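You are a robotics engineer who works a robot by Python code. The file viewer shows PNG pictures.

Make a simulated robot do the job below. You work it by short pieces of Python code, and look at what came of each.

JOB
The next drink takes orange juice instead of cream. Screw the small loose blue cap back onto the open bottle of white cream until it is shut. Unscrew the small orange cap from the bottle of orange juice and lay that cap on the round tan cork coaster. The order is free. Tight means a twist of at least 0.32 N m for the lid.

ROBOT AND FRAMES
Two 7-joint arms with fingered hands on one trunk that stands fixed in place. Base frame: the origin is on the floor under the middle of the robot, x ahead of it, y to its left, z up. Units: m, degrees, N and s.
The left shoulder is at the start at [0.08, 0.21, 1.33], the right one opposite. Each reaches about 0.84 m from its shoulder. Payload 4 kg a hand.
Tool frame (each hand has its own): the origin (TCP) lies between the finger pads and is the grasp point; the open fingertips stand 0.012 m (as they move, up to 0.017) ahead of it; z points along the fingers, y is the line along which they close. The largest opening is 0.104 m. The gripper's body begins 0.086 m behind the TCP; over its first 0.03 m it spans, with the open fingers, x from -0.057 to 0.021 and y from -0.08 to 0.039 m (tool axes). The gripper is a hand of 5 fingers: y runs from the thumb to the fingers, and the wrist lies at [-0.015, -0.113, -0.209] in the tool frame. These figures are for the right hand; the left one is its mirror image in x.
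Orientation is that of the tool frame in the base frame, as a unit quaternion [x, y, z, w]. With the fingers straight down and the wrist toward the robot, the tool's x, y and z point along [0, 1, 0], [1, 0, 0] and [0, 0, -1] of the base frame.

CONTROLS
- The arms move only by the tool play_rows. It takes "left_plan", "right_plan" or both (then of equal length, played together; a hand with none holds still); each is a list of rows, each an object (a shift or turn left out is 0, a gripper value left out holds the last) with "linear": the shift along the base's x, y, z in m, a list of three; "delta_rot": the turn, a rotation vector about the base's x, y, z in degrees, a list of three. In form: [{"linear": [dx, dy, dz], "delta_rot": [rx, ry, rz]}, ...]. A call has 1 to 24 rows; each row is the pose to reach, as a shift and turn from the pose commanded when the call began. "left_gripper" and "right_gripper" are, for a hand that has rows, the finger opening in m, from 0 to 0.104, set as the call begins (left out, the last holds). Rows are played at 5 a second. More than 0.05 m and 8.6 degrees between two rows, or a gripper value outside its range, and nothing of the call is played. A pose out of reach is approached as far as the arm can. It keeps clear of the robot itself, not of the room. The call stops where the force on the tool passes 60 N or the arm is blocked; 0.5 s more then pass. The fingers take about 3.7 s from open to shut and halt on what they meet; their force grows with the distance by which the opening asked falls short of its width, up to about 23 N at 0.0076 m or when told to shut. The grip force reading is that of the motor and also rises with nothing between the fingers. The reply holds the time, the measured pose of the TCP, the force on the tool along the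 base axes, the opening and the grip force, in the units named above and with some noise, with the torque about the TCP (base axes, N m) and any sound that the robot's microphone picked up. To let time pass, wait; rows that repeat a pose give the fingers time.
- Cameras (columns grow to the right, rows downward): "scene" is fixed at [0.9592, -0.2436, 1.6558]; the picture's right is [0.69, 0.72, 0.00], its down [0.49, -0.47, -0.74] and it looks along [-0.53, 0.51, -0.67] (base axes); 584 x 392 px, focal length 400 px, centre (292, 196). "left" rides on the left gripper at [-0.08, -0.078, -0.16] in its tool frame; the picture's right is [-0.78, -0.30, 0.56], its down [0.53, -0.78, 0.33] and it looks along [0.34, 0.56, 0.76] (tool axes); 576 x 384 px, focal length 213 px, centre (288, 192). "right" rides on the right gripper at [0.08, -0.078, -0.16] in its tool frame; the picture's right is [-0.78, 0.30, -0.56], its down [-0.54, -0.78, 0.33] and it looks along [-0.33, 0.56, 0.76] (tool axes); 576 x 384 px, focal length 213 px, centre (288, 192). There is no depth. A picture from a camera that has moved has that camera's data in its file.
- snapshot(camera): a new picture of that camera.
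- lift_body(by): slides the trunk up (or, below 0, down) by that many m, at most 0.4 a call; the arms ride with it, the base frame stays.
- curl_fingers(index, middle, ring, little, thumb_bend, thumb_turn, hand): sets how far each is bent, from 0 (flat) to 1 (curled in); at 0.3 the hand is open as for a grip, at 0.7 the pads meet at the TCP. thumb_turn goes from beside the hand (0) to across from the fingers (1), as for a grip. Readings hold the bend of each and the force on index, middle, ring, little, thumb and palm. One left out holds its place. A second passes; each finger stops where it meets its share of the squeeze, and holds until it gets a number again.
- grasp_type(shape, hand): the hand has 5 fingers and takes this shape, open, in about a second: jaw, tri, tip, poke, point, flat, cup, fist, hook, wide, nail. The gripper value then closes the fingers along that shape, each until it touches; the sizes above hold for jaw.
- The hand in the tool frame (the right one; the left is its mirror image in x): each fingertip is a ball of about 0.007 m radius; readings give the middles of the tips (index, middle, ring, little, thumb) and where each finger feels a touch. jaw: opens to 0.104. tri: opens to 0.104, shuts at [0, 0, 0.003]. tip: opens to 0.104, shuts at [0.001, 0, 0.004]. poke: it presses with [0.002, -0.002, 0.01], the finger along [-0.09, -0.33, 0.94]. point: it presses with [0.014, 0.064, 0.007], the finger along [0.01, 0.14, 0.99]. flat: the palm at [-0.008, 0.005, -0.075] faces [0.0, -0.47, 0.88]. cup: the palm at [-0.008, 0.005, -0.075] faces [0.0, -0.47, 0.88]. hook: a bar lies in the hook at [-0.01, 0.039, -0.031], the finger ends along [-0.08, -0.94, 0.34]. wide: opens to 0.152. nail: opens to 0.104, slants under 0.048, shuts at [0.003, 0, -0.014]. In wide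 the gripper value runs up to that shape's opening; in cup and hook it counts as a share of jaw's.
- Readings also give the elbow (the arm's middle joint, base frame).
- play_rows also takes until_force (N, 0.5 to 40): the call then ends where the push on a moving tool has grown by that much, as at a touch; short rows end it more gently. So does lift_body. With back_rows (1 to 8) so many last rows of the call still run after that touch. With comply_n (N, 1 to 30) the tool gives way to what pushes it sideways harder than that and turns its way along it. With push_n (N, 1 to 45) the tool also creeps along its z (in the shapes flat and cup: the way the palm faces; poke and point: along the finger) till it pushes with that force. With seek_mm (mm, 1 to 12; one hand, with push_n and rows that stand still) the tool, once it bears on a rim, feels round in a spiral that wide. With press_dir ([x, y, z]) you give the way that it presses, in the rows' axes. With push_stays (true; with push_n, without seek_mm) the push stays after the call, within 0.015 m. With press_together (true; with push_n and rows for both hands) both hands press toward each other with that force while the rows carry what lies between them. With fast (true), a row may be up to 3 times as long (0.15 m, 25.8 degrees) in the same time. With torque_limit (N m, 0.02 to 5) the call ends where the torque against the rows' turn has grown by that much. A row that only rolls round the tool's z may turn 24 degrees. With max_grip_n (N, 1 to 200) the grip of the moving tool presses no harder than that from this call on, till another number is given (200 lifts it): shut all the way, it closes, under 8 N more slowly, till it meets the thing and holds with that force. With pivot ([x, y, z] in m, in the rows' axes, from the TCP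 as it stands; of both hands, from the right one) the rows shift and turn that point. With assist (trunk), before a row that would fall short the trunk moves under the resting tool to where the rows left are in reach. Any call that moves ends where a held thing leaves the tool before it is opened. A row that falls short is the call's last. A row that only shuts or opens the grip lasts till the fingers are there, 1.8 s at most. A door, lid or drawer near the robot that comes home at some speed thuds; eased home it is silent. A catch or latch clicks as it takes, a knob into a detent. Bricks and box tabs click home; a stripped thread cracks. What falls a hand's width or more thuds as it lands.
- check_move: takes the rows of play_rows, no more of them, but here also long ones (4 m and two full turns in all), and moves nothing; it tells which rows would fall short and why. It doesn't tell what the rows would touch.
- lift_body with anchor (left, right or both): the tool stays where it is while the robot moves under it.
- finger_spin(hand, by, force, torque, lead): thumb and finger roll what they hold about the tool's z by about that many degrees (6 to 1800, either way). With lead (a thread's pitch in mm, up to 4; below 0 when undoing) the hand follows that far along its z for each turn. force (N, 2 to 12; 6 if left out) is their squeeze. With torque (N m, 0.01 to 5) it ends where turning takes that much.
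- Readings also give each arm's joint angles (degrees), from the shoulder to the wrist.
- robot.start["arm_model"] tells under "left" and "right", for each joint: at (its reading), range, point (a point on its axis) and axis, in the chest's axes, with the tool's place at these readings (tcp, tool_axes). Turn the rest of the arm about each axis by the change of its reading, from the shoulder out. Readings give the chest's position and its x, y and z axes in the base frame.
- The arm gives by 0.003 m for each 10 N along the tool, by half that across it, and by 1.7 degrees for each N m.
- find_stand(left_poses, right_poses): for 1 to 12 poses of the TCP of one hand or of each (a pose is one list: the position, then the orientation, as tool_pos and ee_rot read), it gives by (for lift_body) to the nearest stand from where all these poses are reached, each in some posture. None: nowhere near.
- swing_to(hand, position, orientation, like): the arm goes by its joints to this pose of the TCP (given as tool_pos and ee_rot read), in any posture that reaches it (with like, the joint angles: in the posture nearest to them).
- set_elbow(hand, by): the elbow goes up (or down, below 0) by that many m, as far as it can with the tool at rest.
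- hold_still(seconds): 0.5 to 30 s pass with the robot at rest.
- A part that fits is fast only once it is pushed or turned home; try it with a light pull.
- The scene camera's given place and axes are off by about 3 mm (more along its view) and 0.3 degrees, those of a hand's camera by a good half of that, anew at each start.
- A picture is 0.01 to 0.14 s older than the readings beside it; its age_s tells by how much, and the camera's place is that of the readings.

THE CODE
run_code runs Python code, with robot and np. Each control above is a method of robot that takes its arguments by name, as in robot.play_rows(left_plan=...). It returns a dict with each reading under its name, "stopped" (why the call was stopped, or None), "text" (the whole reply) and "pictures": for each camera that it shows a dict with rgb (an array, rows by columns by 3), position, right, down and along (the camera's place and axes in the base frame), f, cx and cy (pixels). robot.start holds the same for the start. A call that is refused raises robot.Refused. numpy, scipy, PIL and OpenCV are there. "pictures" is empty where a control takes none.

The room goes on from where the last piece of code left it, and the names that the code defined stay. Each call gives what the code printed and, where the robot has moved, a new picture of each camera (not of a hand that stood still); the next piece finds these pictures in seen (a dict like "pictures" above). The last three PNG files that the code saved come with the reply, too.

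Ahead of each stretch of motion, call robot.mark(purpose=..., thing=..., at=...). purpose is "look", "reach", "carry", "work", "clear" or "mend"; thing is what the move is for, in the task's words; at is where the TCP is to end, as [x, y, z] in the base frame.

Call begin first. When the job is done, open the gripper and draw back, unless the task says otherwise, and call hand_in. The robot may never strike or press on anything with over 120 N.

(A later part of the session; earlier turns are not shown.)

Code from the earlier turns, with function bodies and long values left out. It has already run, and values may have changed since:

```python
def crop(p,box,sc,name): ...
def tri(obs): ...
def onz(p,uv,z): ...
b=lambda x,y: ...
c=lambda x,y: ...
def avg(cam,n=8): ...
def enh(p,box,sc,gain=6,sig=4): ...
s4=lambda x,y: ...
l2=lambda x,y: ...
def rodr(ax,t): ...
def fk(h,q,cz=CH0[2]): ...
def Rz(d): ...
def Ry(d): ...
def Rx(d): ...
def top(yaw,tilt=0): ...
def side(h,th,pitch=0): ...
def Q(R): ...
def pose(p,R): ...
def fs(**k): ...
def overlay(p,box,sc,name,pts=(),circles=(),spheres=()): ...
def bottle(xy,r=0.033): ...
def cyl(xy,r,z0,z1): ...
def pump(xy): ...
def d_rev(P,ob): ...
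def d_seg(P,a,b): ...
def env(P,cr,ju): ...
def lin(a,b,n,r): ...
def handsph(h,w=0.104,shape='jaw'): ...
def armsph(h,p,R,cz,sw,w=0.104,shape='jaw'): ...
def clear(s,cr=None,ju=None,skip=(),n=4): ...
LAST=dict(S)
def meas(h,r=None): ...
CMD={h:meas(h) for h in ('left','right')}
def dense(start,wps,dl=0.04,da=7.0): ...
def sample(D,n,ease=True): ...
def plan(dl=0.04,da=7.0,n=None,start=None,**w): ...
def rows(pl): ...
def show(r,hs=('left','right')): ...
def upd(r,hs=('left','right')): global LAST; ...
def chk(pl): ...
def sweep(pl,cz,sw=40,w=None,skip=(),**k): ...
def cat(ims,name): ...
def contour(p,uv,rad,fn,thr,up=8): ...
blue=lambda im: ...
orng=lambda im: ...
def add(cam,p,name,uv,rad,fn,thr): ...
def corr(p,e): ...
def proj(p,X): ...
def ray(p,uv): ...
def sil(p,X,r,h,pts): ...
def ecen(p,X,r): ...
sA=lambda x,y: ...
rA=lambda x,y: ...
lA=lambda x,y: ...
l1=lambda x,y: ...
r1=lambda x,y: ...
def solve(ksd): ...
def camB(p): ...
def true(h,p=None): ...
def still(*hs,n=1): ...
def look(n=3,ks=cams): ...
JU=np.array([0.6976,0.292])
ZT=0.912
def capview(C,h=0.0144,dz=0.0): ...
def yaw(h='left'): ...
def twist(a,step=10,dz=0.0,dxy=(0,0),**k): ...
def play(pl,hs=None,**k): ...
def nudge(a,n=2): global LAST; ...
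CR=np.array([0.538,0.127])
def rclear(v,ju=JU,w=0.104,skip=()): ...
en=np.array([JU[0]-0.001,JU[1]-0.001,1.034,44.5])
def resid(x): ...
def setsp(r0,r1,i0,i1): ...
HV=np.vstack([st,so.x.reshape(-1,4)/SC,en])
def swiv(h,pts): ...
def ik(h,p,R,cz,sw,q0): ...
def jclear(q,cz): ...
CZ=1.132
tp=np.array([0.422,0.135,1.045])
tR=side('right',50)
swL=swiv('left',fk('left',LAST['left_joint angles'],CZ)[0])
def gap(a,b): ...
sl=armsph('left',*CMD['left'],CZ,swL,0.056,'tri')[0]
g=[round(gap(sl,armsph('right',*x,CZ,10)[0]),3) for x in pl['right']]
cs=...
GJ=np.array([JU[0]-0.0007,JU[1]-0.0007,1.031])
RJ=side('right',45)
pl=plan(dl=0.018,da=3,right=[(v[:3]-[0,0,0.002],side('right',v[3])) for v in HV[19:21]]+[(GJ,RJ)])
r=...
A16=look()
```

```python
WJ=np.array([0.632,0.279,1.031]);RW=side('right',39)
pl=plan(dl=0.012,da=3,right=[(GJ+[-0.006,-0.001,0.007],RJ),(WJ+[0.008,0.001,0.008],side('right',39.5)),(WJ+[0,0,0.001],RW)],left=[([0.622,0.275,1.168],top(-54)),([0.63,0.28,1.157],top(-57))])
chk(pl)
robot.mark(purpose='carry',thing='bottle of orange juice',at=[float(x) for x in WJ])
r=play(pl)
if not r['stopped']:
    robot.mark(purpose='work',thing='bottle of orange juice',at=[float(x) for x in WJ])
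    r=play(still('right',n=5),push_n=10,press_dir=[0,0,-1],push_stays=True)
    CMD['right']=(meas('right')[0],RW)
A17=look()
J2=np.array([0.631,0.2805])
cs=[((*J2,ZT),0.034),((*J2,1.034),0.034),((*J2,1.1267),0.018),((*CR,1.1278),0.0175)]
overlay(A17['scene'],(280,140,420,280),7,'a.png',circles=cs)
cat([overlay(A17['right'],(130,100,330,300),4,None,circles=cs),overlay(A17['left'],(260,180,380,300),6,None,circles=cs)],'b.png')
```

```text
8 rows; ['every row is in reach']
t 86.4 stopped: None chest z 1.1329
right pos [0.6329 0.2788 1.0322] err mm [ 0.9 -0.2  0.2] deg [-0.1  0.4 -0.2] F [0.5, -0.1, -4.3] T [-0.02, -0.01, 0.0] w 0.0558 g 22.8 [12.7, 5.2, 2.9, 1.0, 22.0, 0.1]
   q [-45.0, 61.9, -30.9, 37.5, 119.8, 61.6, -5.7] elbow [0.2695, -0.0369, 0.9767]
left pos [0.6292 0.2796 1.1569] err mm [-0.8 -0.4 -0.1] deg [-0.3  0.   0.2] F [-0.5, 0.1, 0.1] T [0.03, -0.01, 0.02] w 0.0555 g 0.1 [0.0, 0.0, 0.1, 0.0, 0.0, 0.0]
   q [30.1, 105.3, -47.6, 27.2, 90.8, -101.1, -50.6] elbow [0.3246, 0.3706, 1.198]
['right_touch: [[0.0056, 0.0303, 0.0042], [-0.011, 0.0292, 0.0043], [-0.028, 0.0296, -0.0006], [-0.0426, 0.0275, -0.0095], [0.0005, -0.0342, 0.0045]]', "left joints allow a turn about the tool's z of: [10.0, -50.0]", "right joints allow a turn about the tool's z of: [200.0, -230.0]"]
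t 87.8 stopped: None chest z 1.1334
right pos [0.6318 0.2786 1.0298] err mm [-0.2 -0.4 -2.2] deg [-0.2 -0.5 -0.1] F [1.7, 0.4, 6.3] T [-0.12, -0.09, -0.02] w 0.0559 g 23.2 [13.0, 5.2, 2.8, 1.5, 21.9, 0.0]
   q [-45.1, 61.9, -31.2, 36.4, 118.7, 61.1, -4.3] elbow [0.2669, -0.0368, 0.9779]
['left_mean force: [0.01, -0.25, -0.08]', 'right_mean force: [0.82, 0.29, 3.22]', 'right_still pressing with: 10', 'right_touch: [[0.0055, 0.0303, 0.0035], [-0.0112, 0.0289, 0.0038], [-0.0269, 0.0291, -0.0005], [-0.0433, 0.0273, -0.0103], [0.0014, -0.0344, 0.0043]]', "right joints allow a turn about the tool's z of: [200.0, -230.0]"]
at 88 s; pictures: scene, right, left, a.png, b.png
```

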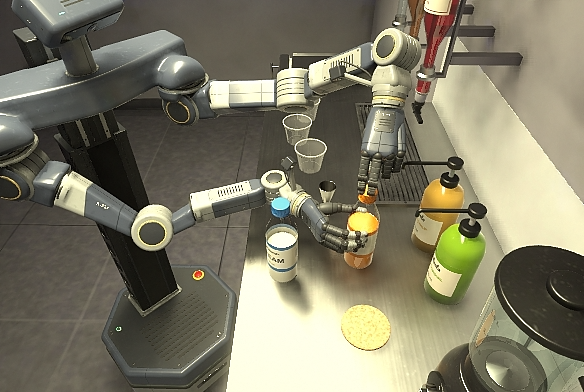

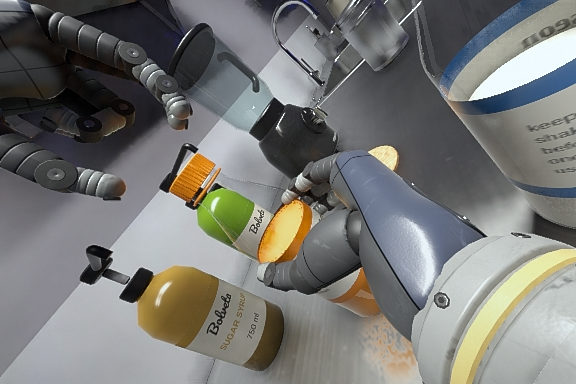

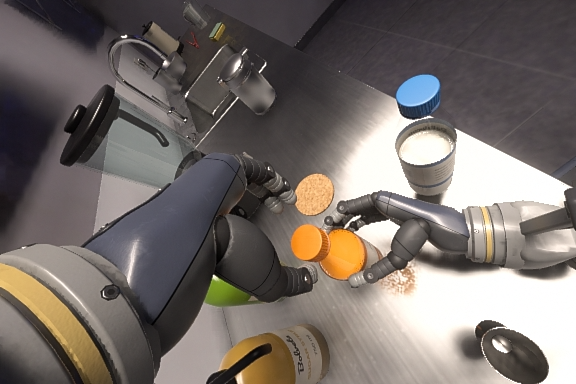

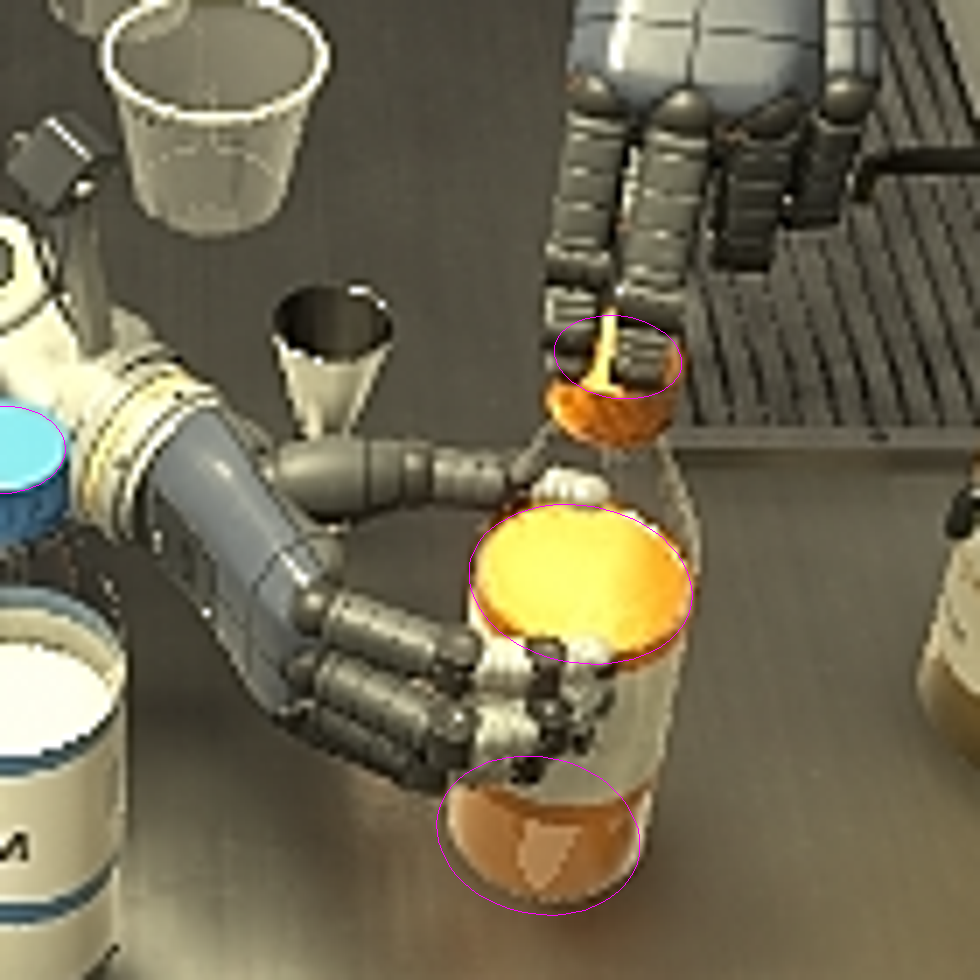

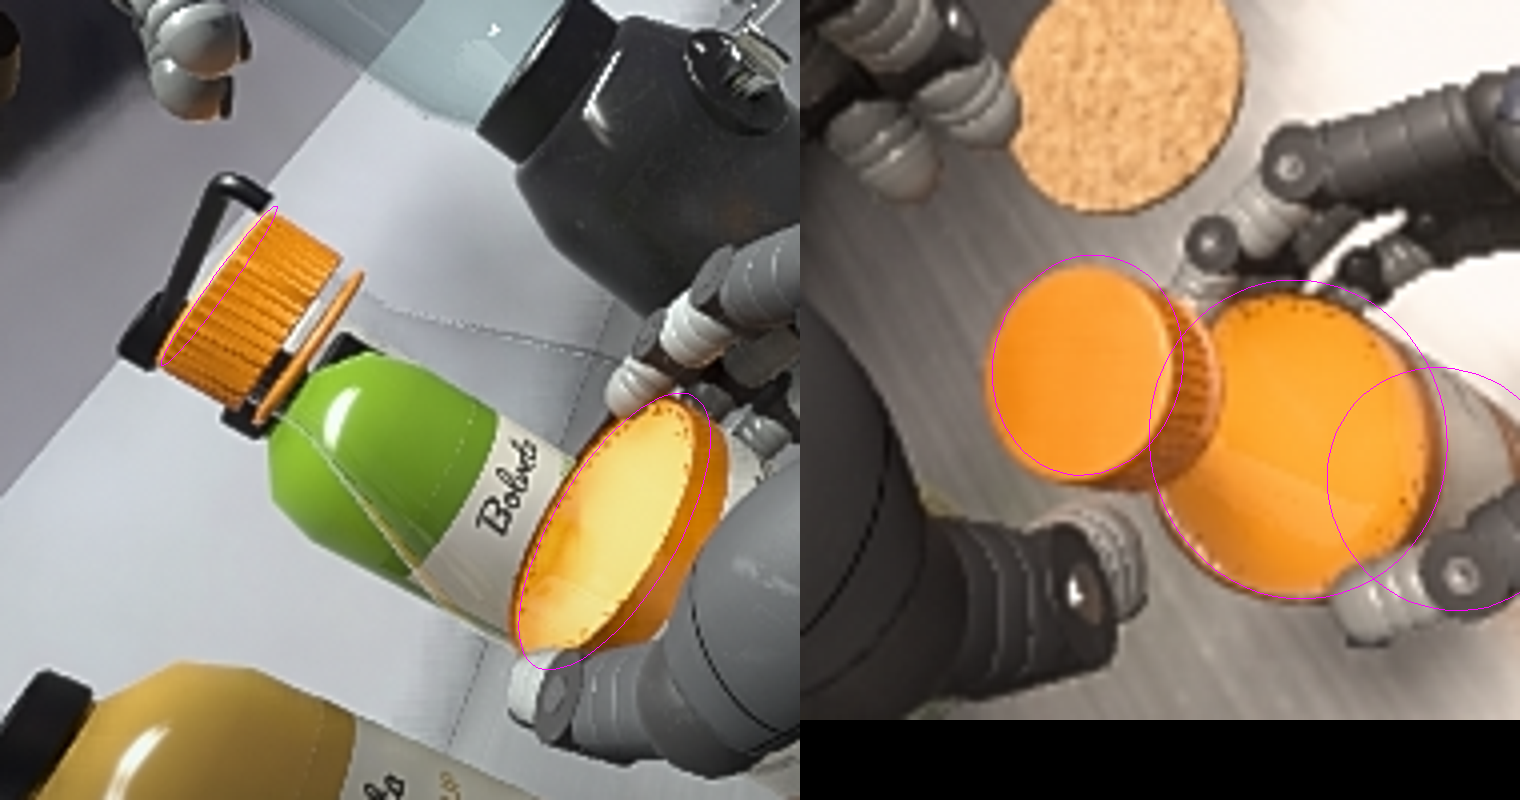

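```python
X=onz(A17['left'],(260+(1080-800)/6,180+373/6),1.1267);print(X)
YA=-66;RA=top(YA)
off=CMD['left'][0]-meas('left')[0]
tg=np.array([X[0],X[1],1.1252])+0.0007*RA[:,0]+0.0005*RA[:,1]+off*[1,1,0]
pl=plan(dl=0.012,da=4,left=[(tg,RA)]);chk({'left':pl['left']+[(tg,top(y)) for y in range(-56,96,10)]})
robot.mark(purpose='reach',thing='small orange cap',at=[float(x) for x in tg])
r=play(pl,left_gripper=0.048,hs=('left','right'))
def ocapview(dz=0.0015):
    A=look();p=meas('left')[0]+[0,0,dz];cs=[(p,0.018),(p-[0,0,0.0165],0.018)]
    cat([overlay(A['left'],(260,195,350,285),8,None,circles=cs),overlay(A['right'],(130,115,240,225),7,None,circles=cs)],'a.png');return A
A18=ocapview()
```

```text
[0.6313 0.2824 1.1267]
20 rows; ['every row is in reach']
t 89.2 stopped: None chest z 1.1334
left pos [0.6322 0.2828 1.1248] err mm [-0.8 -0.7 -0.4] deg [-0.4 -0.3  0.1] F [0.5, -0.5, -1.1] T [0.03, -0.01, 0.03] w 0.0463 g 0.1 [0.0, 0.1, 0.0, 0.0, 0.0, 0.0]
   q [27.8, 103.2, -47.4, 21.6, 90.7, -103.1, -62.9] elbow [0.3368, 0.3627, 1.1887]
right pos [0.6318 0.2787 1.0296] err mm [ 0.   0.1 -0.2] deg [-0.1 -0.3  0.1] F [1.2, -0.5, 4.9] T [-0.07, -0.09, 0.0] w 0.054 g 23.0 [13.0, 5.1, 2.9, 1.6, 22.4, 0.1]
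   q [-45.2, 61.9, -31.1, 36.4, 118.8, 61.1, -4.3] elbow [0.2661, -0.0349, 0.9766]
['right_still pressing with: 10', 'right_touch: [[0.0072, 0.0293, 0.0041], [-0.0099, 0.0293, 0.0038], [-0.0266, 0.0291, -0.0005], [-0.0425, 0.0268, -0.0099], [0.0009, -0.0344, 0.0028]]', "left joints allow a turn about the tool's z of: [0.0, -150.0]"]
at 89 s; pictures: scene, left, a.png
```

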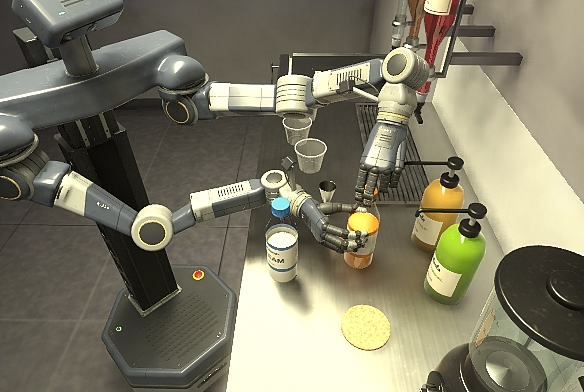

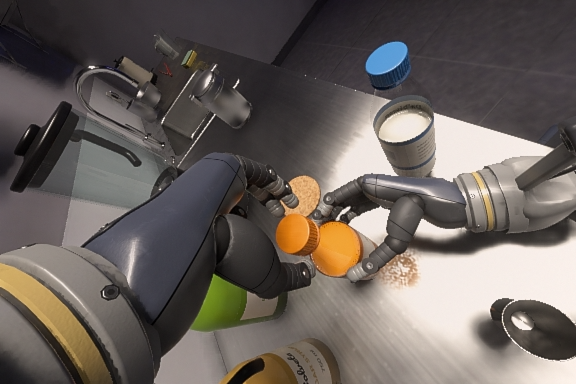

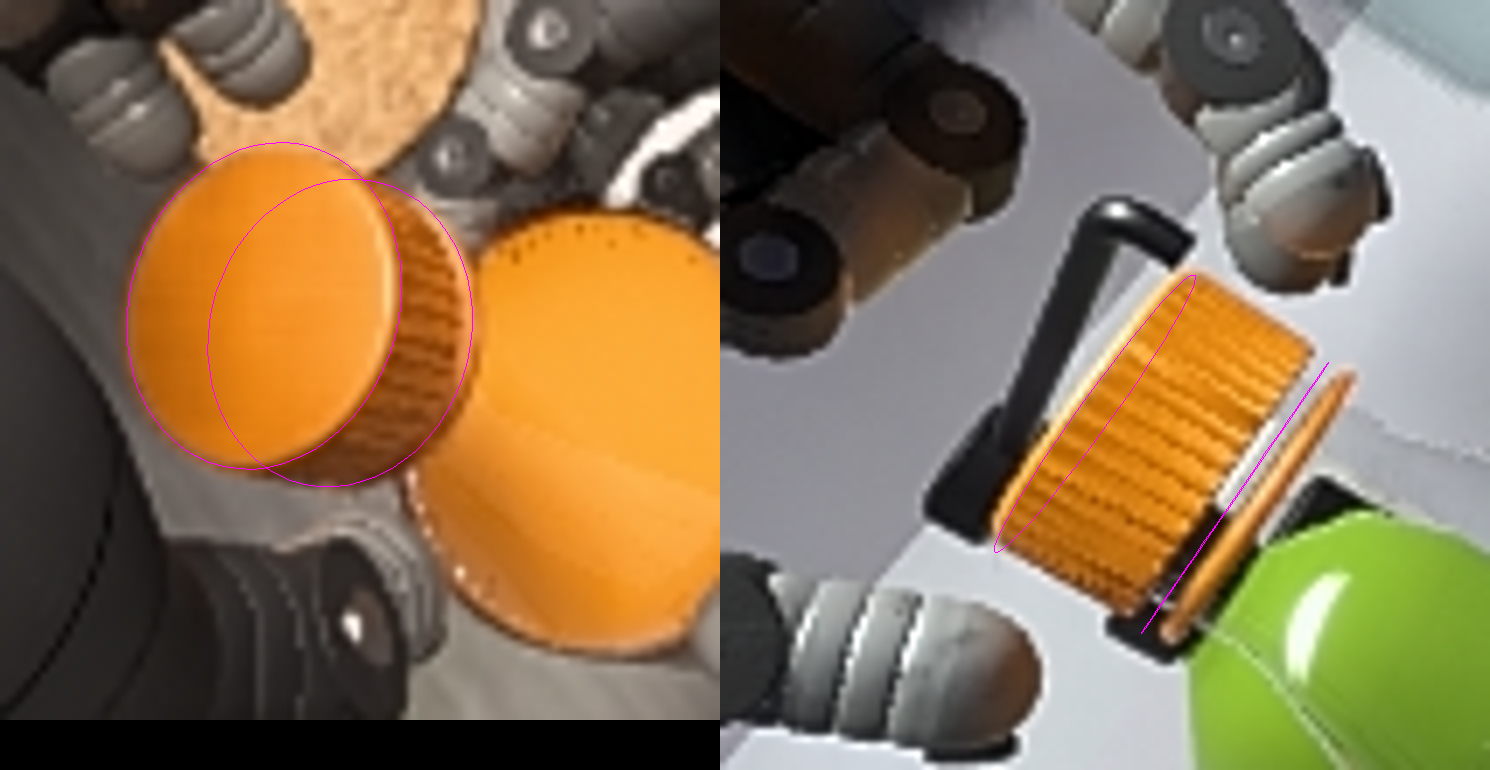

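```python
robot.mark(purpose='work',thing='small orange cap',at=[float(x) for x in tg])
r=play(still('left',n=5),left_gripper=0.0,max_grip_n=200,hs=('left','right'))
pk=0
for a,n in ((12,4),(6,2),(6,2),(5,2)):
    r=nudge(a,n);tq=-r['left_torque'][2];pk=max(pk,tq)
    if r['stopped'] or tq<pk-0.1 or tq>0.46 or np.hypot(*r['left_ft_force'][:2])>5 or r['left_gripper_width']<0.024: break
A19=ocapview()
```

```text
t 91.5 stopped: None chest z 1.1333
left pos [0.6322 0.2831 1.1243] err mm [-0.8 -0.4 -0.9] deg [-0.4 -0.3  0.1] F [-0.6, -0.1, -1.2] T [-0.02, 0.04, -0.03] w 0.0251 g 23.3 [9.8, 10.4, 0.0, 0.0, 22.3, 0.0]
   q [27.8, 103.1, -47.4, 21.6, 90.7, -103.1, -62.8] elbow [0.3368, 0.3627, 1.1887]
right pos [0.6319 0.2784 1.0295] err mm [ 0.1 -0.2 -0.3] deg [ 0.  -0.3  0.1] F [1.0, 0.4, 5.6] T [-0.02, 0.01, 0.0] w 0.0531 g 23.3 [13.2, 5.5, 2.7, 1.5, 22.5, 0.0]
   q [-45.1, 61.8, -31.0, 36.6, 118.9, 61.1, -4.3] elbow [0.2676, -0.0371, 0.9773]
['left_mean force: [-0.24, 0.13, 0.05]', 'left_touch: [[-0.0087, 0.016, 0.0031], [0.0076, 0.0157, 0.0032], -, -, [0.0, -0.0165, 0.0019]]', 'right_mean force: [1.04, 0.52, 5.2]', 'right_still pressing with: 10', 'right_touch: [[0.0072, 0.0288, 0.0046], [-0.0099, 0.0287, 0.0031], [-0.0271, 0.0287, -0.0005], [-0.0417, 0.028, -0.0094], [0.0011, -0.0337, 0.003]]', "left joints allow a turn about the tool's z of: [0.0, -150.0]"]
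92.8 None yaw -54.4 F [-0.8, -0.7, -1.0] T [-0.07, -0.01, -0.26] RT [0.0, 0.02, 0.21] RF [1.9, 0.5, 5.4] w 0.0239 [11.5, 11.9, 0.1, 0.0, 23.9, 0.1] 
    [[-0.0105, 0.0183, 0.0037], [0.0091, 0.0196, 0.0044], [0.0044, -0.0223, 0.0013]] [[-0.0071, 0.0147, 0.0032], [0.0072, 0.0162, 0.0044], None, None, [0.0031, -0.0171, 0.0026]]
at 93 s; pictures: scene, left, a.png
```

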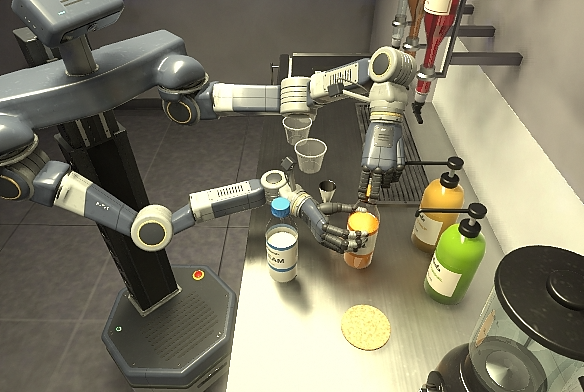

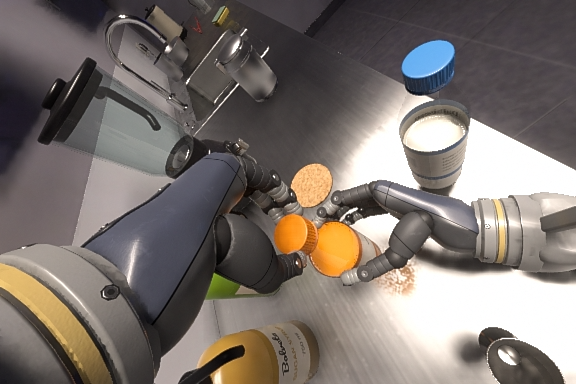

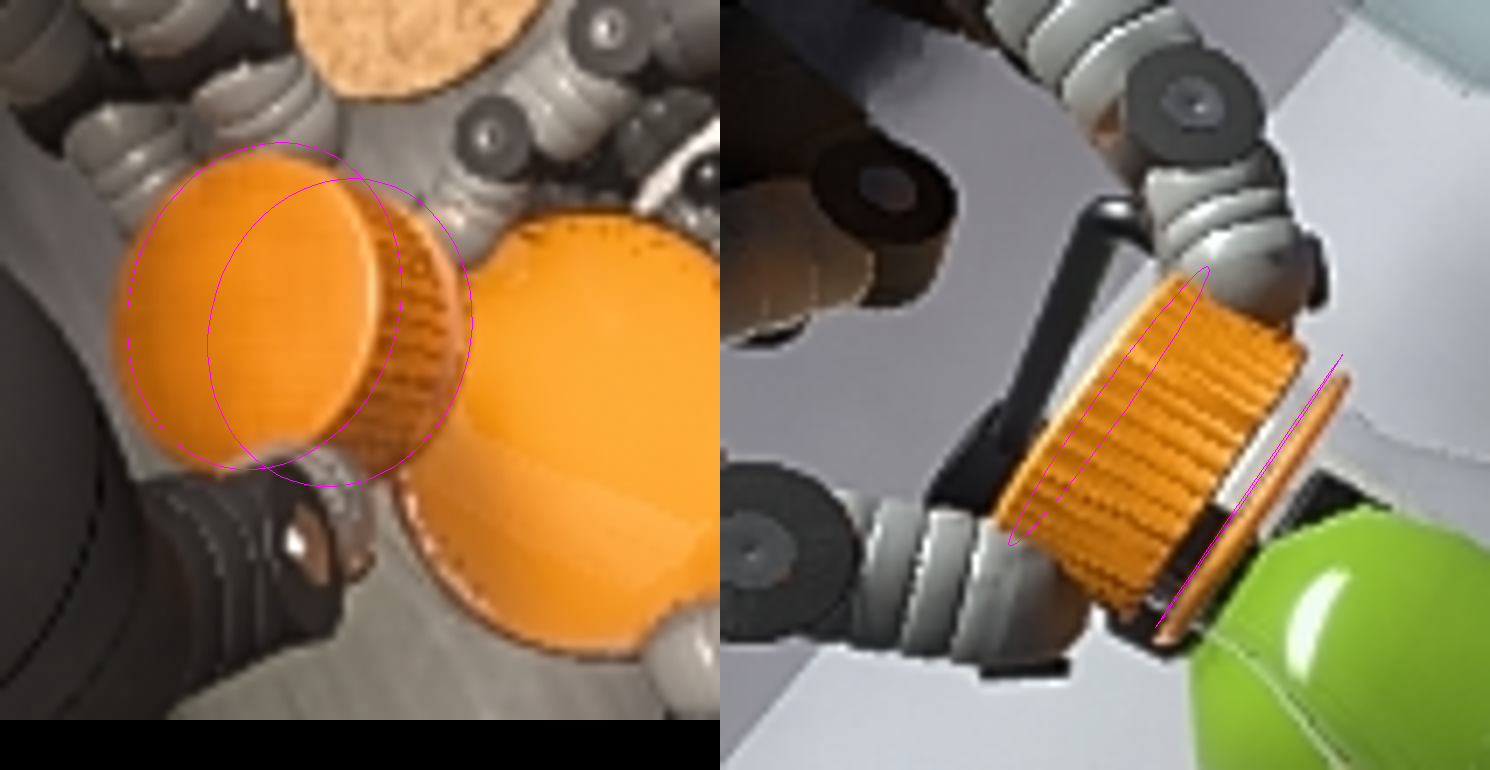

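```python
def nudge(a,n=2,dx=0.0):
    global LAST
    d=CMD['left'][1][:,0]*dx
    r=robot.play_rows(left_plan=[{'linear':[float(x) for x in d*(i+1)/n],'delta_rot':[0,0,a*(i+1)/n]} for i in range(n)]);LAST=r
    CMD['left']=(CMD['left'][0]+d,Rz(a)@CMD['left'][1]) if not r['stopped'] else meas('left')
    print(r['clock'],r['stopped'],'yaw %.1f'%yaw(),'F',r['left_ft_force'],'T',r['left_torque'],'RT',r['right_torque'],'RF',r['right_ft_force'],'w',r['left_gripper_width'],r['left_finger forces'],'\n   ',[r['left_fingertips'][i] for i in (0,1,4)],r.get('left_touch'))
    return r
for a,n,dx in ((6,2,0.001),(5,2,0.0005),(5,2,0),(5,2,0)):
    r=nudge(a,n,dx);tq=-r['left_torque'][2];pk=max(pk,tq)
    if r['stopped'] or tq<pk-0.08 or tq>0.46 or np.hypot(*r['left_ft_force'][:2])>5 or r['left_gripper_width']<0.0215: break
A19=ocapview()
```

```text
93.6 None yaw -48.3 F [-1.7, -0.4, 0.2] T [-0.03, -0.01, -0.35] RT [0.02, -0.02, 0.34] RF [2.4, 0.3, 4.6] w 0.0238 [12.6, 11.1, 0.0, 0.0, 24.6, 0.1] 
    [[-0.0105, 0.0183, 0.0037], [0.0091, 0.0196, 0.0044], [0.0034, -0.022, 0.0031]] [[-0.0069, 0.0146, 0.0037], [0.0084, 0.0156, 0.0044], None, None, [0.003, -0.0186, 0.0016]]
94.4 None yaw -43.0 F [1.6, 1.0, -0.6] T [-0.06, 0.01, -0.07] RT [-0.02, -0.01, 0.05] RF [-1.9, -2.9, 6.0] w 0.0242 [14.2, 9.1, 0.1, 0.0, 21.0, 0.0] 
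    [[-0.0075, 0.0197, 0.0043], [0.0101, 0.0156, 0.0043], [-0.0106, -0.0224, 0.0026]] [[-0.0068, 0.0157, 0.0035], [0.0065, 0.0128, 0.0042], None, None, [-0.0082, -0.0186, 0.002]]
at 94 s; pictures: scene, left, a.png
```

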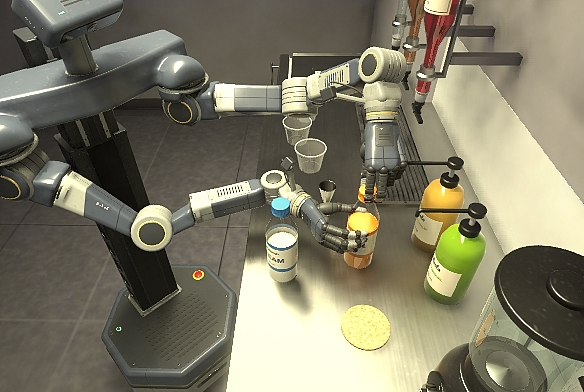

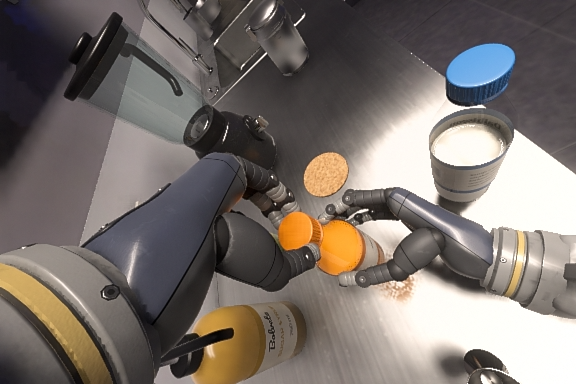

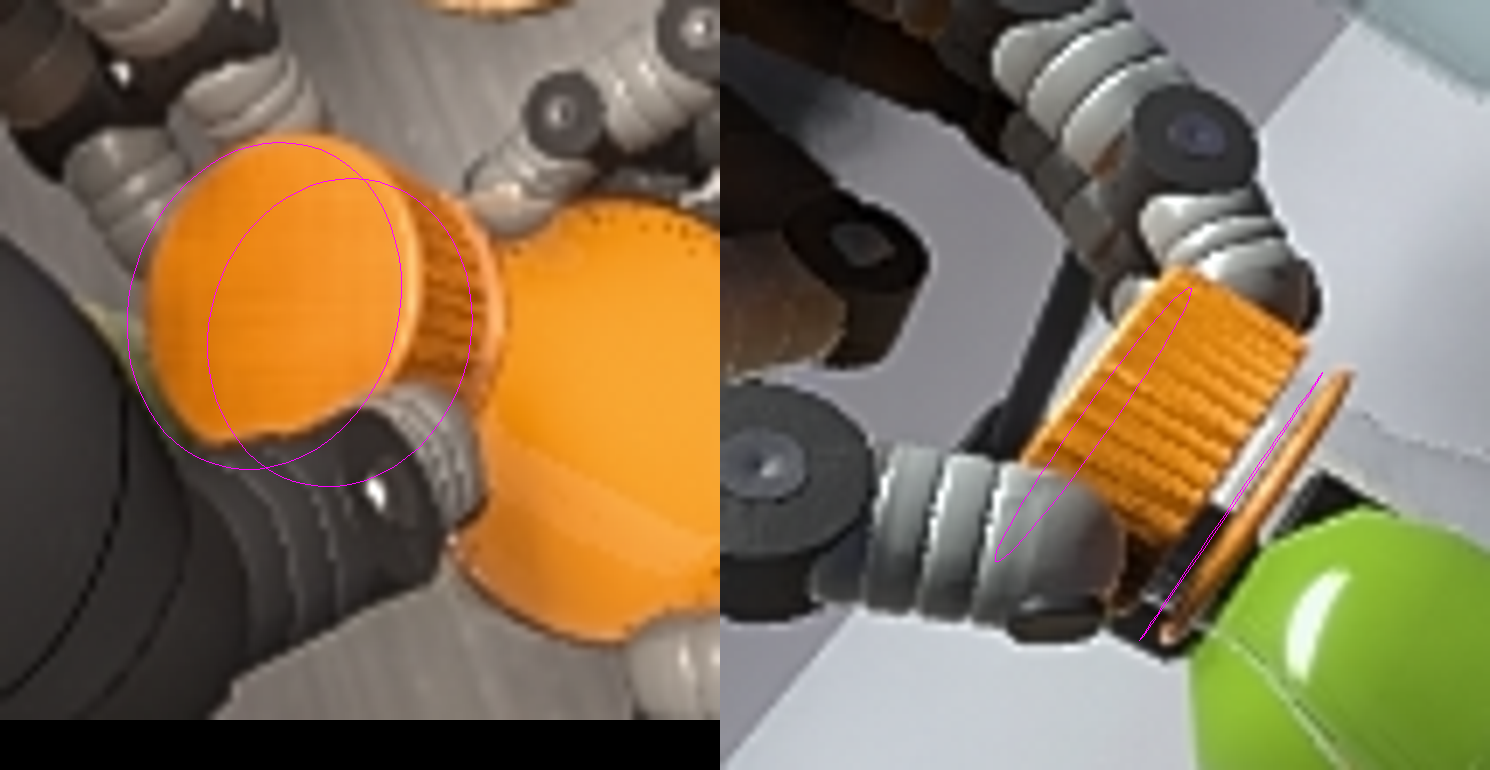

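```python
d=-0.0022*CMD['left'][1][:,0]
r=twist(8,step=3,dxy=d[:2],dz=0.0002,max_grip_n=9)
print(r['left_fingertips'])
if not r['stopped'] and r['left_gripper_width']>0.024 and r['left_grip_force']<14:
    r=twist(90-yaw(),step=9,dz=0.0011,torque_limit=0.2)
    print(r['left_fingertips'])
A20=ocapview()
```

```text
t 95.5 stopped: None chest z 1.1339
left pos [0.632  0.2823 1.1237] err mm [-0.7 -0.5 -1.7] deg [-0.1 -0.3  0.3] F [1.4, 1.5, -0.2] T [0.0, -0.05, 0.03] w 0.0272 g 9.3 [5.8, 6.6, 0.0, 0.1, 10.5, 0.1]
   q [38.4, 97.0, -50.0, 50.6, 83.7, -90.4, -21.9] elbow [0.3054, 0.4077, 1.1561]
right pos [0.6315 0.2787 1.0296] err mm [-0.3  0.1 -0.2] deg [-0.1 -0.5 -0.1] F [-0.6, -1.2, 6.6] T [0.0, -0.02, 0.02] w 0.0528 g 22.9 [12.8, 5.5, 2.9, 1.7, 22.5, 0.0]
   q [-45.1, 61.7, -31.0, 36.5, 118.7, 61.2, -4.1] elbow [0.2691, -0.0355, 0.9773]
['left_touch: [[-0.0054, 0.0159, 0.0041], [0.0062, 0.0145, 0.0039], -, -, [-0.0009, -0.0181, 0.0022]]', 'right_still pressing with: 10', 'right_touch: [[0.0071, 0.0297, 0.0038], [-0.01, 0.0291, 0.0027], [-0.0266, 0.0286, -0.0003], [-0.0422, 0.0269, -0.0107], [0.0002, -0.0343, 0.0027]]', "left joints allow a turn about the tool's z of: [40.0, -120.0]"]
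yaw -34.71797634826247
[[-0.0075, 0.0197, 0.0043], [0.0083, 0.0184, 0.0033], [0.0252, -0.0041, -0.0648], [0.037, -0.0059, -0.0708], [-0.001, -0.0231, 0.003]]
t 98.8 stopped: None chest z 1.1336
left pos [0.6323 0.2816 1.1256] err mm [-0.4 -1.2 -0.9] deg [0.3 0.2 0.1] F [-0.8, 1.3, -1.1] T [0.06, -0.01, -0.02] w 0.0261 g 8.4 [5.9, 5.5, 0.0, 0.0, 8.7, 0.0]
   q [10.1, 112.5, -94.2, 27.8, 64.9, -115.6, 93.8] elbow [0.3469, 0.2796, 1.2491]
right pos [0.6323 0.2793 1.0311] err mm [0.5 0.7 1.3] deg [ 0.1 -0.1 -0.1] F [0.9, -1.1, 5.5] T [0.02, 0.04, 0.05] w 0.0528 g 23.3 [13.3, 5.4, 2.8, 1.8, 22.3, 0.0]
   q [-45.2, 61.9, -31.0, 36.3, 118.8, 61.0, -4.1] elbow [0.2678, -0.037, 0.9742]
['left_touch: [[-0.0058, 0.0159, 0.0038], [0.0072, 0.0158, 0.0041], -, -, [-0.0012, -0.0178, 0.0021]]', 'right_still pressing with: 10', 'right_touch: [[0.0074, 0.0288, 0.0043], [-0.0106, 0.0287, 0.0031], [-0.0266, 0.0285, 0.0002], [-0.0416, 0.0267, -0.0099], [0.0007, -0.0347, 0.0027]]', "left joints allow a turn about the tool's z of: [0.0, 0.0]"]
yaw 89.77012849710407
[[-0.0096, 0.0201, 0.0038], [0.009, 0.0195, 0.0041], [0.0252, -0.0041, -0.0648], [0.037, -0.0059, -0.0708], [-0.001, -0.0231, 0.003]]
at 99 s; pictures: scene, left, a.png
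```

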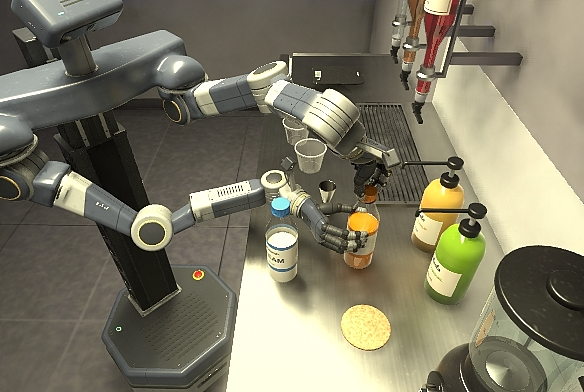

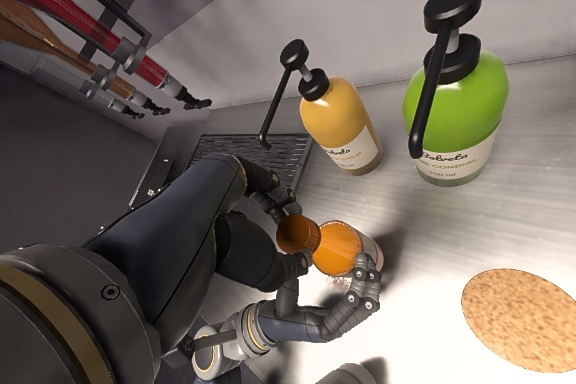

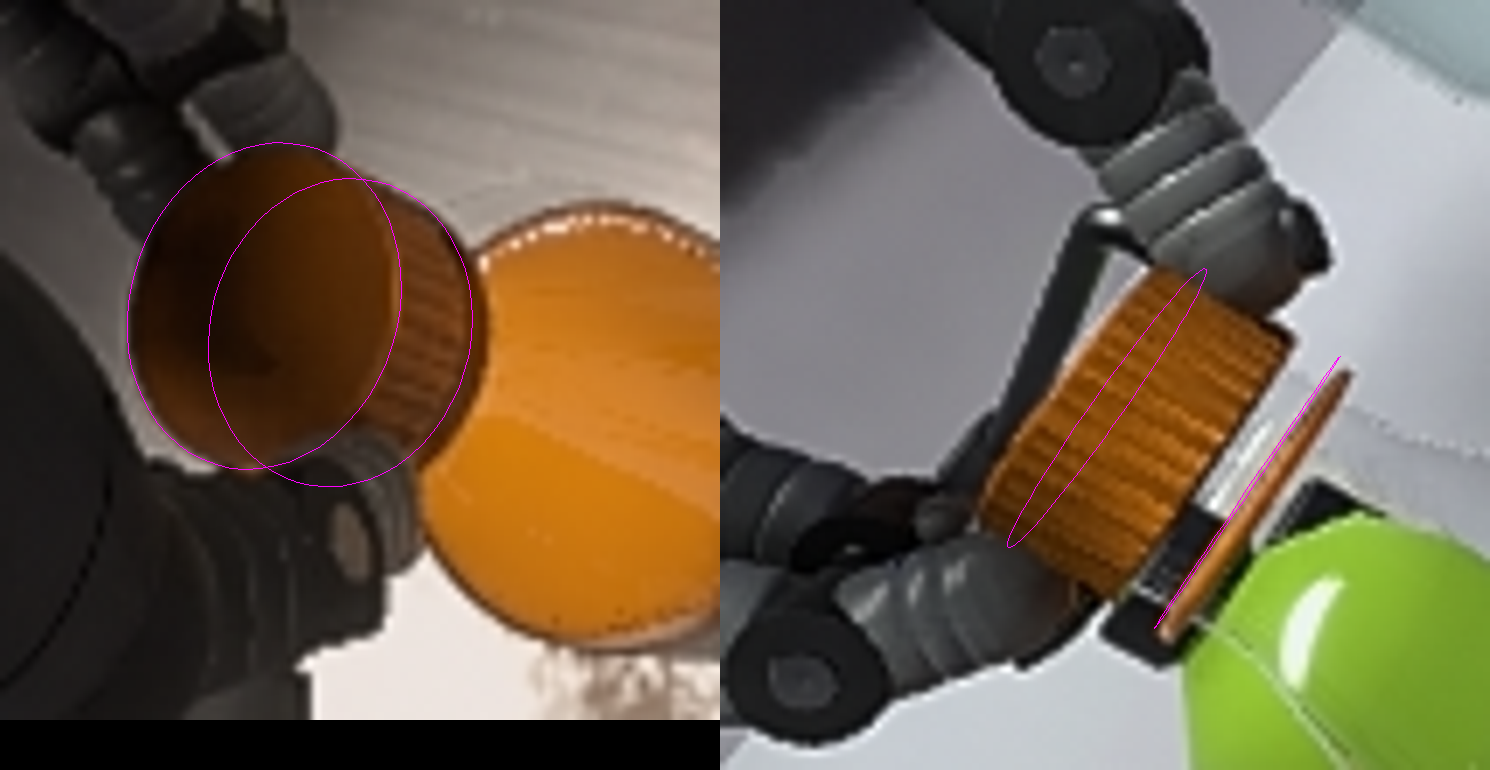

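```python
r=play(still('left'),left_gripper=0.046)
r=twist(-150,step=15,dz=0.001)
r=play(still('left',n=2),left_gripper=0.0,max_grip_n=9)
if r['left_gripper_width']>0.024:
    r=twist(145,step=9,dz=0.0017,torque_limit=0.2)
    if not r['stopped']:
        p,R=CMD['left']
        robot.mark(purpose='carry',thing='small orange cap',at=[float(p[0]),float(p[1]),1.15])
        pl={'left':[(p+[0,0,z],R) for z in (0.002,0.005,0.009,0.014,0.02)]};chk(pl)
        r=play(pl,hs=('left','right'),until_force=4)
A21=ocapview()
```

```text
t 101.0 stopped: None chest z 1.1336
left pos [0.6314 0.2816 1.1253] err mm [-1.3 -1.2 -1.2] deg [ 0.2  0.3 -0.2] F [-0.3, 1.0, 0.3] T [0.0, 0.0, -0.01] w 0.0456 g 0.1 [0.0, 0.0, 0.1, 0.0, 0.0, 0.0]
   q [10.4, 112.4, -93.9, 28.2, 64.9, -115.6, 93.8] elbow [0.3481, 0.2769, 1.2495]
['left_mean force: [-0.32, 0.46, 0.19]', 'right_mean force: [0.54, -0.5, 5.73]', 'right_still pressing with: 10', 'right_touch: [[0.0076, 0.0299, 0.0039], [-0.0104, 0.0286, 0.0026], [-0.0275, 0.0287, 0.0003], [-0.0419, 0.0271, -0.0102], [0.0008, -0.0343, 0.0025]]', "left joints allow a turn about the tool's z of: [0.0, 0.0]"]
t 103.9 stopped: None chest z 1.134
left pos [0.6318 0.282  1.1258] err mm [-0.9 -0.8 -1.7] deg [-0.2 -0.4  0.2] F [-0.4, -0.2, -0.3] T [-0.01, 0.03, -0.02] w 0.0456 g 0.1 [0.0, 0.0, 0.0, 0.0, 0.0, 0.1]
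   q [31.2, 102.2, -50.7, 28.7, 93.9, -99.4, -54.7] elbow [0.327, 0.3768, 1.1842]
right pos [0.6321 0.2794 1.0308] err mm [0.3 0.8 1. ] deg [ 0.1 -0.3 -0. ] F [0.1, -1.2, 6.4] T [-0.03, -0.05, 0.03] w 0.053 g 22.8 [12.9, 5.0, 3.0, 1.6, 21.7, 0.0]
   q [-45.1, 61.9, -31.0, 36.5, 118.8, 61.1, -4.2] elbow [0.269, -0.035, 0.9777]
['right_still pressing with: 10', 'right_touch: [[0.0061, 0.0285, 0.0034], [-0.0106, 0.029, 0.0035], [-0.0263, 0.0297, -0.0024], [-0.0405, 0.027, -0.0094], [0.0, -0.0353, 0.003]]', "left joints allow a turn about the tool's z of: [10.0, -60.0]"]
yaw -60.09376473950676
t 105.6 stopped: None chest z 1.134
left pos [0.6316 0.282  1.1254] err mm [-1.1 -0.8 -2.1] deg [-0.1 -0.4  0.3] F [-1.9, -0.7, 0.0] T [0.01, 0.0, -0.03] w 0.0269 g 8.9 [4.3, 3.7, 0.1, 0.0, 9.3, 0.0]
   q [31.2, 102.1, -50.8, 28.8, 93.9, -99.4, -54.6] elbow [0.3272, 0.3775, 1.1849]
['left_mean force: [-0.41, 0.02, -0.02]', 'left_touch: [[-0.0073, 0.0154, 0.0043], [0.0086, 0.0149, 0.0025], -, -, [0.0001, -0.0175, 0.0029]]', 'right_mean force: [0.41, -0.47, 6.42]', 'right_still pressing with: 10', 'right_touch: [[0.0071, 0.0286, 0.0042], [-0.011, 0.0289, 0.0046], [-0.027, 0.0288, 0.0004], [-0.042, 0.0264, -0.0096], [0.0006, -0.0345, 0.0028]]', "left joints allow a turn about the tool's z of: [10.0, -60.0]"]
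t 109.8 stopped: None chest z 1.1342
left pos [0.6334 0.2829 1.1276] err mm [ 0.7  0.1 -1.6] deg [ 0.2 -0.   0.4] F [0.1, 0.9, -0.3] T [0.02, 0.02, 0.0] w 0.0264 g 9.0 [5.9, 4.4, 0.0, 0.1, 8.7, 0.1]
   q [12.9, 111.4, -86.9, 32.4, 59.4, -115.5, 90.9] elbow [0.3463, 0.2924, 1.2416]
right pos [0.6319 0.2795 1.0305] err mm [0.1 0.9 0.7] deg [-0.1 -0.2 -0.2] F [-0.1, -0.3, 6.7] T [-0.06, -0.01, 0.04] w 0.0538 g 22.9 [14.3, 5.0, 2.8, 0.9, 21.7, 0.0]
   q [-45.2, 61.9, -31.0, 36.3, 118.7, 61.1, -4.2] elbow [0.2652, -0.036, 0.9779]
['left_touch: [[-0.0061, 0.0162, 0.004], [0.0062, 0.0159, 0.0033], -, -, [-0.0009, -0.0178, 0.0025]]', 'right_still pressing with: 10', 'right_touch: [[0.0074, 0.0288, 0.0035], [-0.0115, 0.0287, 0.0034], [-0.027, 0.0281, -0.0012], [-0.0419, 0.027, -0.0091], [0.0008, -0.0343, 0.0034]]', "left joints allow a turn about the tool's z of: [10.0, 0.0]"]
yaw 85.07065358761244
5 rows; ["left hand would fall short: row 4, 5 (row 4: the arm would meet the robot's body; short by 0.004 m and 0.0 degrees; another posture of the arm reaches the last pose; with assist the robot looks for a place from which the rows are in reach)"]
t 110.7 stopped: None chest z 1.1342
left pos [0.6326 0.2821 1.1362] err mm [ -0.1  -0.7 -13. ] deg [ 0.2 -0.   0.2] F [0.5, 1.2, -1.2] T [0.0, 0.03, 0.02] w 0.0269 g 9.7 [6.2, 4.4, 0.1, 0.0, 8.4, 0.0]
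   q [12.0, 112.2, -86.9, 30.8, 59.0, -115.8, 89.6] elbow [0.3491, 0.2851, 1.2453]
right pos [0.6319 0.2791 1.0306] err mm [0.1 0.5 0.8] deg [-0.1 -0.2 -0.2] F [0.4, -0.4, 5.9] T [-0.03, 0.0, -0.01] w 0.0539 g 23.5 [13.9, 4.9, 2.5, 1.5, 21.7, 0.1]
   q [-45.2, 61.9, -31.0, 36.4, 118.8, 61.2, -4.2] elbow [0.2652, -0.036, 0.9779]
['left_touch: [[-0.0062, 0.0164, 0.0037], [0.006, 0.0157, 0.0042], -, -, [-0.0011, -0.0186, 0.0026]]', "left hand out of reach, approached as far as the arm can: row 4 (row 4: the arm would meet the robot's body; short by 0.005 m and 0.0 degrees)", 'right_still pressing with: 10', 'right_touch: [[0.0068, 0.03, 0.0039], [-0.0111, 0.0286, 0.0044], [-0.0273, 0.0291, 0.0], [-0.0417, 0.0271, -0.0093], [0.0006, -0.0348, 0.0033]]', "left joints allow a turn about the tool's z of: [0.0, 0.0]"]
at 111 s; pictures: scene, left, a.png
```

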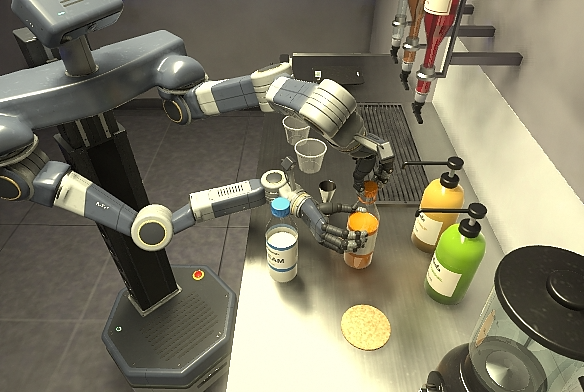

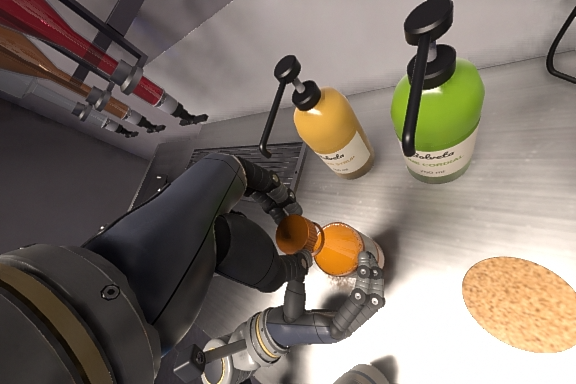

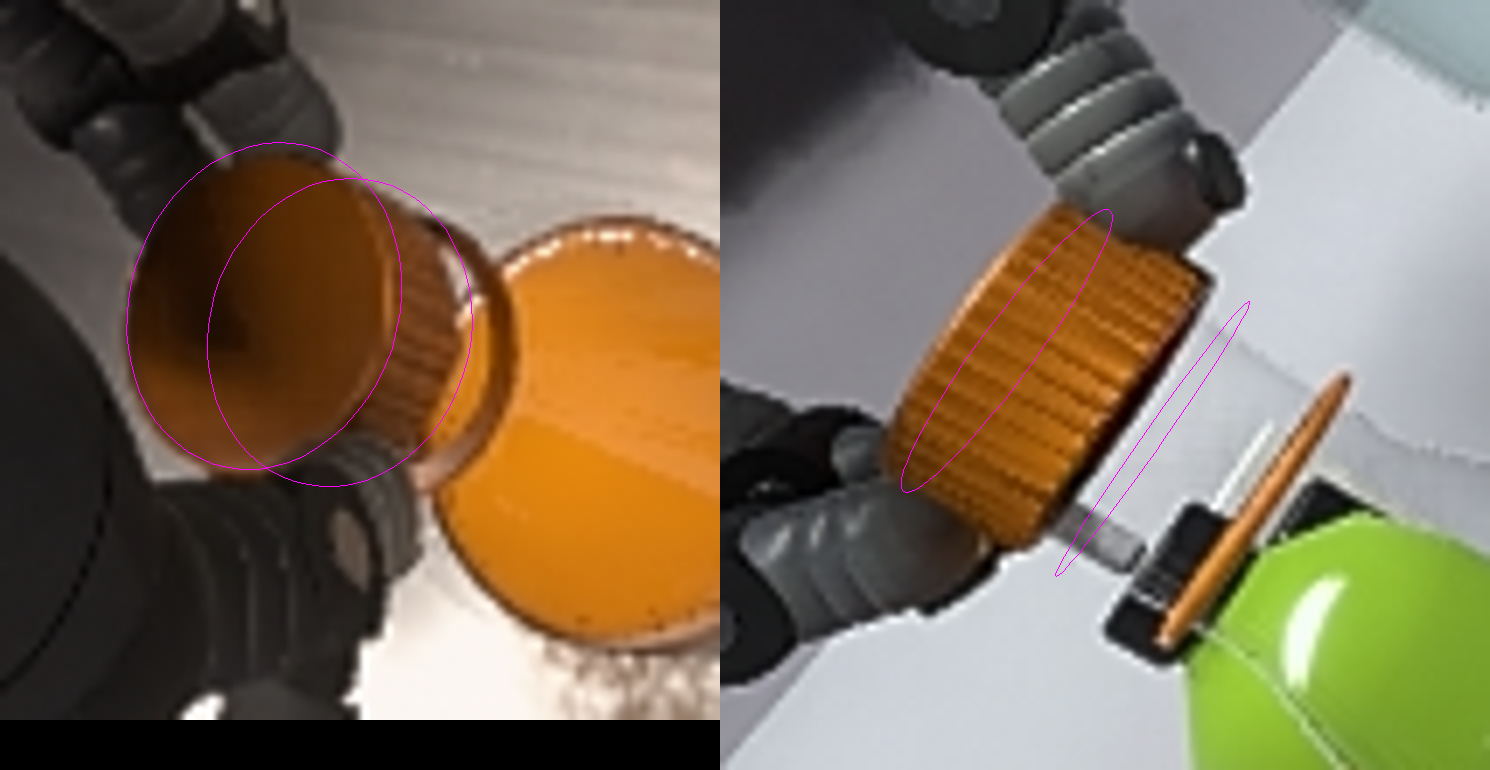

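```python
CMD['left']=meas('left');p=CMD['left'][0]
pl=plan(dl=0.02,da=7,left=[(p+[0,0,0.008],top(72)),(p+[0.004,-0.006,0.028],top(55)),([0.685,0.20,1.165],top(30))])
chk(pl);sweep({'left':pl['left'],'right':[CMD['right']]*len(pl['left'])},CZ,80,w={'left':0.035},ju=J2)
robot.mark(purpose='carry',thing='small orange cap',at=[0.685,0.20,1.165])
if 'every row' in robot.check_move(**rows(pl))['text']:
    r=play(pl,hs=('left','right'));CMD['left']=meas('left')
    print(swiv('left',fk('left',r['left_joint angles'],CZ)[0]))
```

```text
11 rows; ['every row is in reach']
0 ('l', [0.633, 0.282, 1.138], 0.563, [(-0.001, 'juice'), (0.051, 'ysp')]) ('r', [0.632, 0.279, 1.03], 0.558, [(0.014, 'juice'), (0.041, 'cream')]) 0.068
1 ('l', [0.633, 0.282, 1.142], 0.553, [(0.003, 'juice'), (0.051, 'ysp')]) ('r', [0.632, 0.279, 1.03], 0.558, [(0.014, 'juice'), (0.041, 'cream')]) 0.078
2 ('l', [0.633, 0.282, 1.149], 0.544, [(0.009, 'juice'), (0.054, 'ysp')]) ('r', [0.632, 0.279, 1.03], 0.558, [(0.014, 'juice'), (0.041, 'cream')]) 0.088
3 ('l', [0.634, 0.279, 1.159], 0.54, [(0.019, 'juice'), (0.06, 'ysp')]) ('r', [0.632, 0.279, 1.03], 0.558, [(0.014, 'juice'), (0.041, 'cream')]) 0.097
4 ('l', [0.637, 0.276, 1.164], 0.535, [(0.025, 'juice'), (0.065, 'ysp')]) ('r', [0.632, 0.279, 1.03], 0.558, [(0.014, 'juice'), (0.041, 'cream')]) 0.105
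5 ('l', [0.643, 0.267, 1.165], 0.532, [(0.025, 'juice'), (0.068, 'gsp')]) ('r', [0.632, 0.279, 1.03], 0.558, [(0.014, 'juice'), (0.041, 'cream')]) 0.107
6 ('l', [0.653, 0.251, 1.165], 0.535, [(0.028, 'juice'), (0.059, 'gsp')]) ('r', [0.632, 0.279, 1.03], 0.558, [(0.014, 'juice'), (0.041, 'cream')]) 0.102
7 ('l', [0.663, 0.235, 1.165], 0.541, [(0.037, 'juice'), (0.056, 'gsp')]) ('r', [0.632, 0.279, 1.03], 0.558, [(0.014, 'juice'), (0.041, 'cream')]) 0.095
8 ('l', [0.673, 0.219, 1.165], 0.547, [(0.052, 'juice'), (0.057, 'gsp')]) ('r', [0.632, 0.279, 1.03], 0.558, [(0.014, 'juice'), (0.041, 'cream')]) 0.088
9 ('l', [0.681, 0.206, 1.165], 0.553, [(0.059, 'gsp'), (0.064, 'juice')]) ('r', [0.632, 0.279, 1.03], 0.558, [(0.014, 'juice'), (0.041, 'cream')]) 0.083
10 ('l', [0.685, 0.2, 1.165], 0.556, [(0.062, 'gsp'), (0.071, 'juice')]) ('r', [0.632, 0.279, 1.03], 0.558, [(0.014, 'juice'), (0.041, 'cream')]) 0.08
t 113.5 stopped: None chest z 1.1321
left pos [0.683  0.1998 1.1667] err mm [-2.  -0.2  1.7] deg [ 0.1  0.4 -0. ] F [0.5, 0.5, 0.2] T [0.05, -0.02, 0.01] w 0.0269 g 8.9 [5.7, 4.1, 0.1, 0.0, 9.0, 0.0]
   q [12.9, 109.7, -66.8, 37.6, 53.5, -96.5, 47.3] elbow [0.355, 0.2925, 1.2287]
right pos [0.6319 0.2794 1.0306] err mm [0.1 0.8 0.8] deg [-0.1 -0.3 -0. ] F [0.7, -0.9, 5.8] T [-0.06, -0.01, -0.03] w 0.0549 g 23.0 [13.6, 5.0, 2.7, 1.5, 21.9, 0.1]
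   q [-45.3, 61.9, -31.0, 36.2, 118.7, 61.1, -4.1] elbow [0.2652, -0.036, 0.9779]
['left_touch: [[-0.0056, 0.0159, 0.0043], [0.007, 0.0158, 0.0041], -, -, [-0.0013, -0.0185, 0.003]]', 'right_still pressing with: 10', 'right_touch: [[0.0073, 0.0291, 0.0041], [-0.011, 0.0289, 0.0036], [-0.0269, 0.0283, -0.0004], [-0.0416, 0.0274, -0.0105], [0.0005, -0.0354, 0.0039]]', "left joints allow a turn about the tool's z of: [70.0, -20.0]"]
74.33428553337168
at 114 s; pictures: scene, left
```

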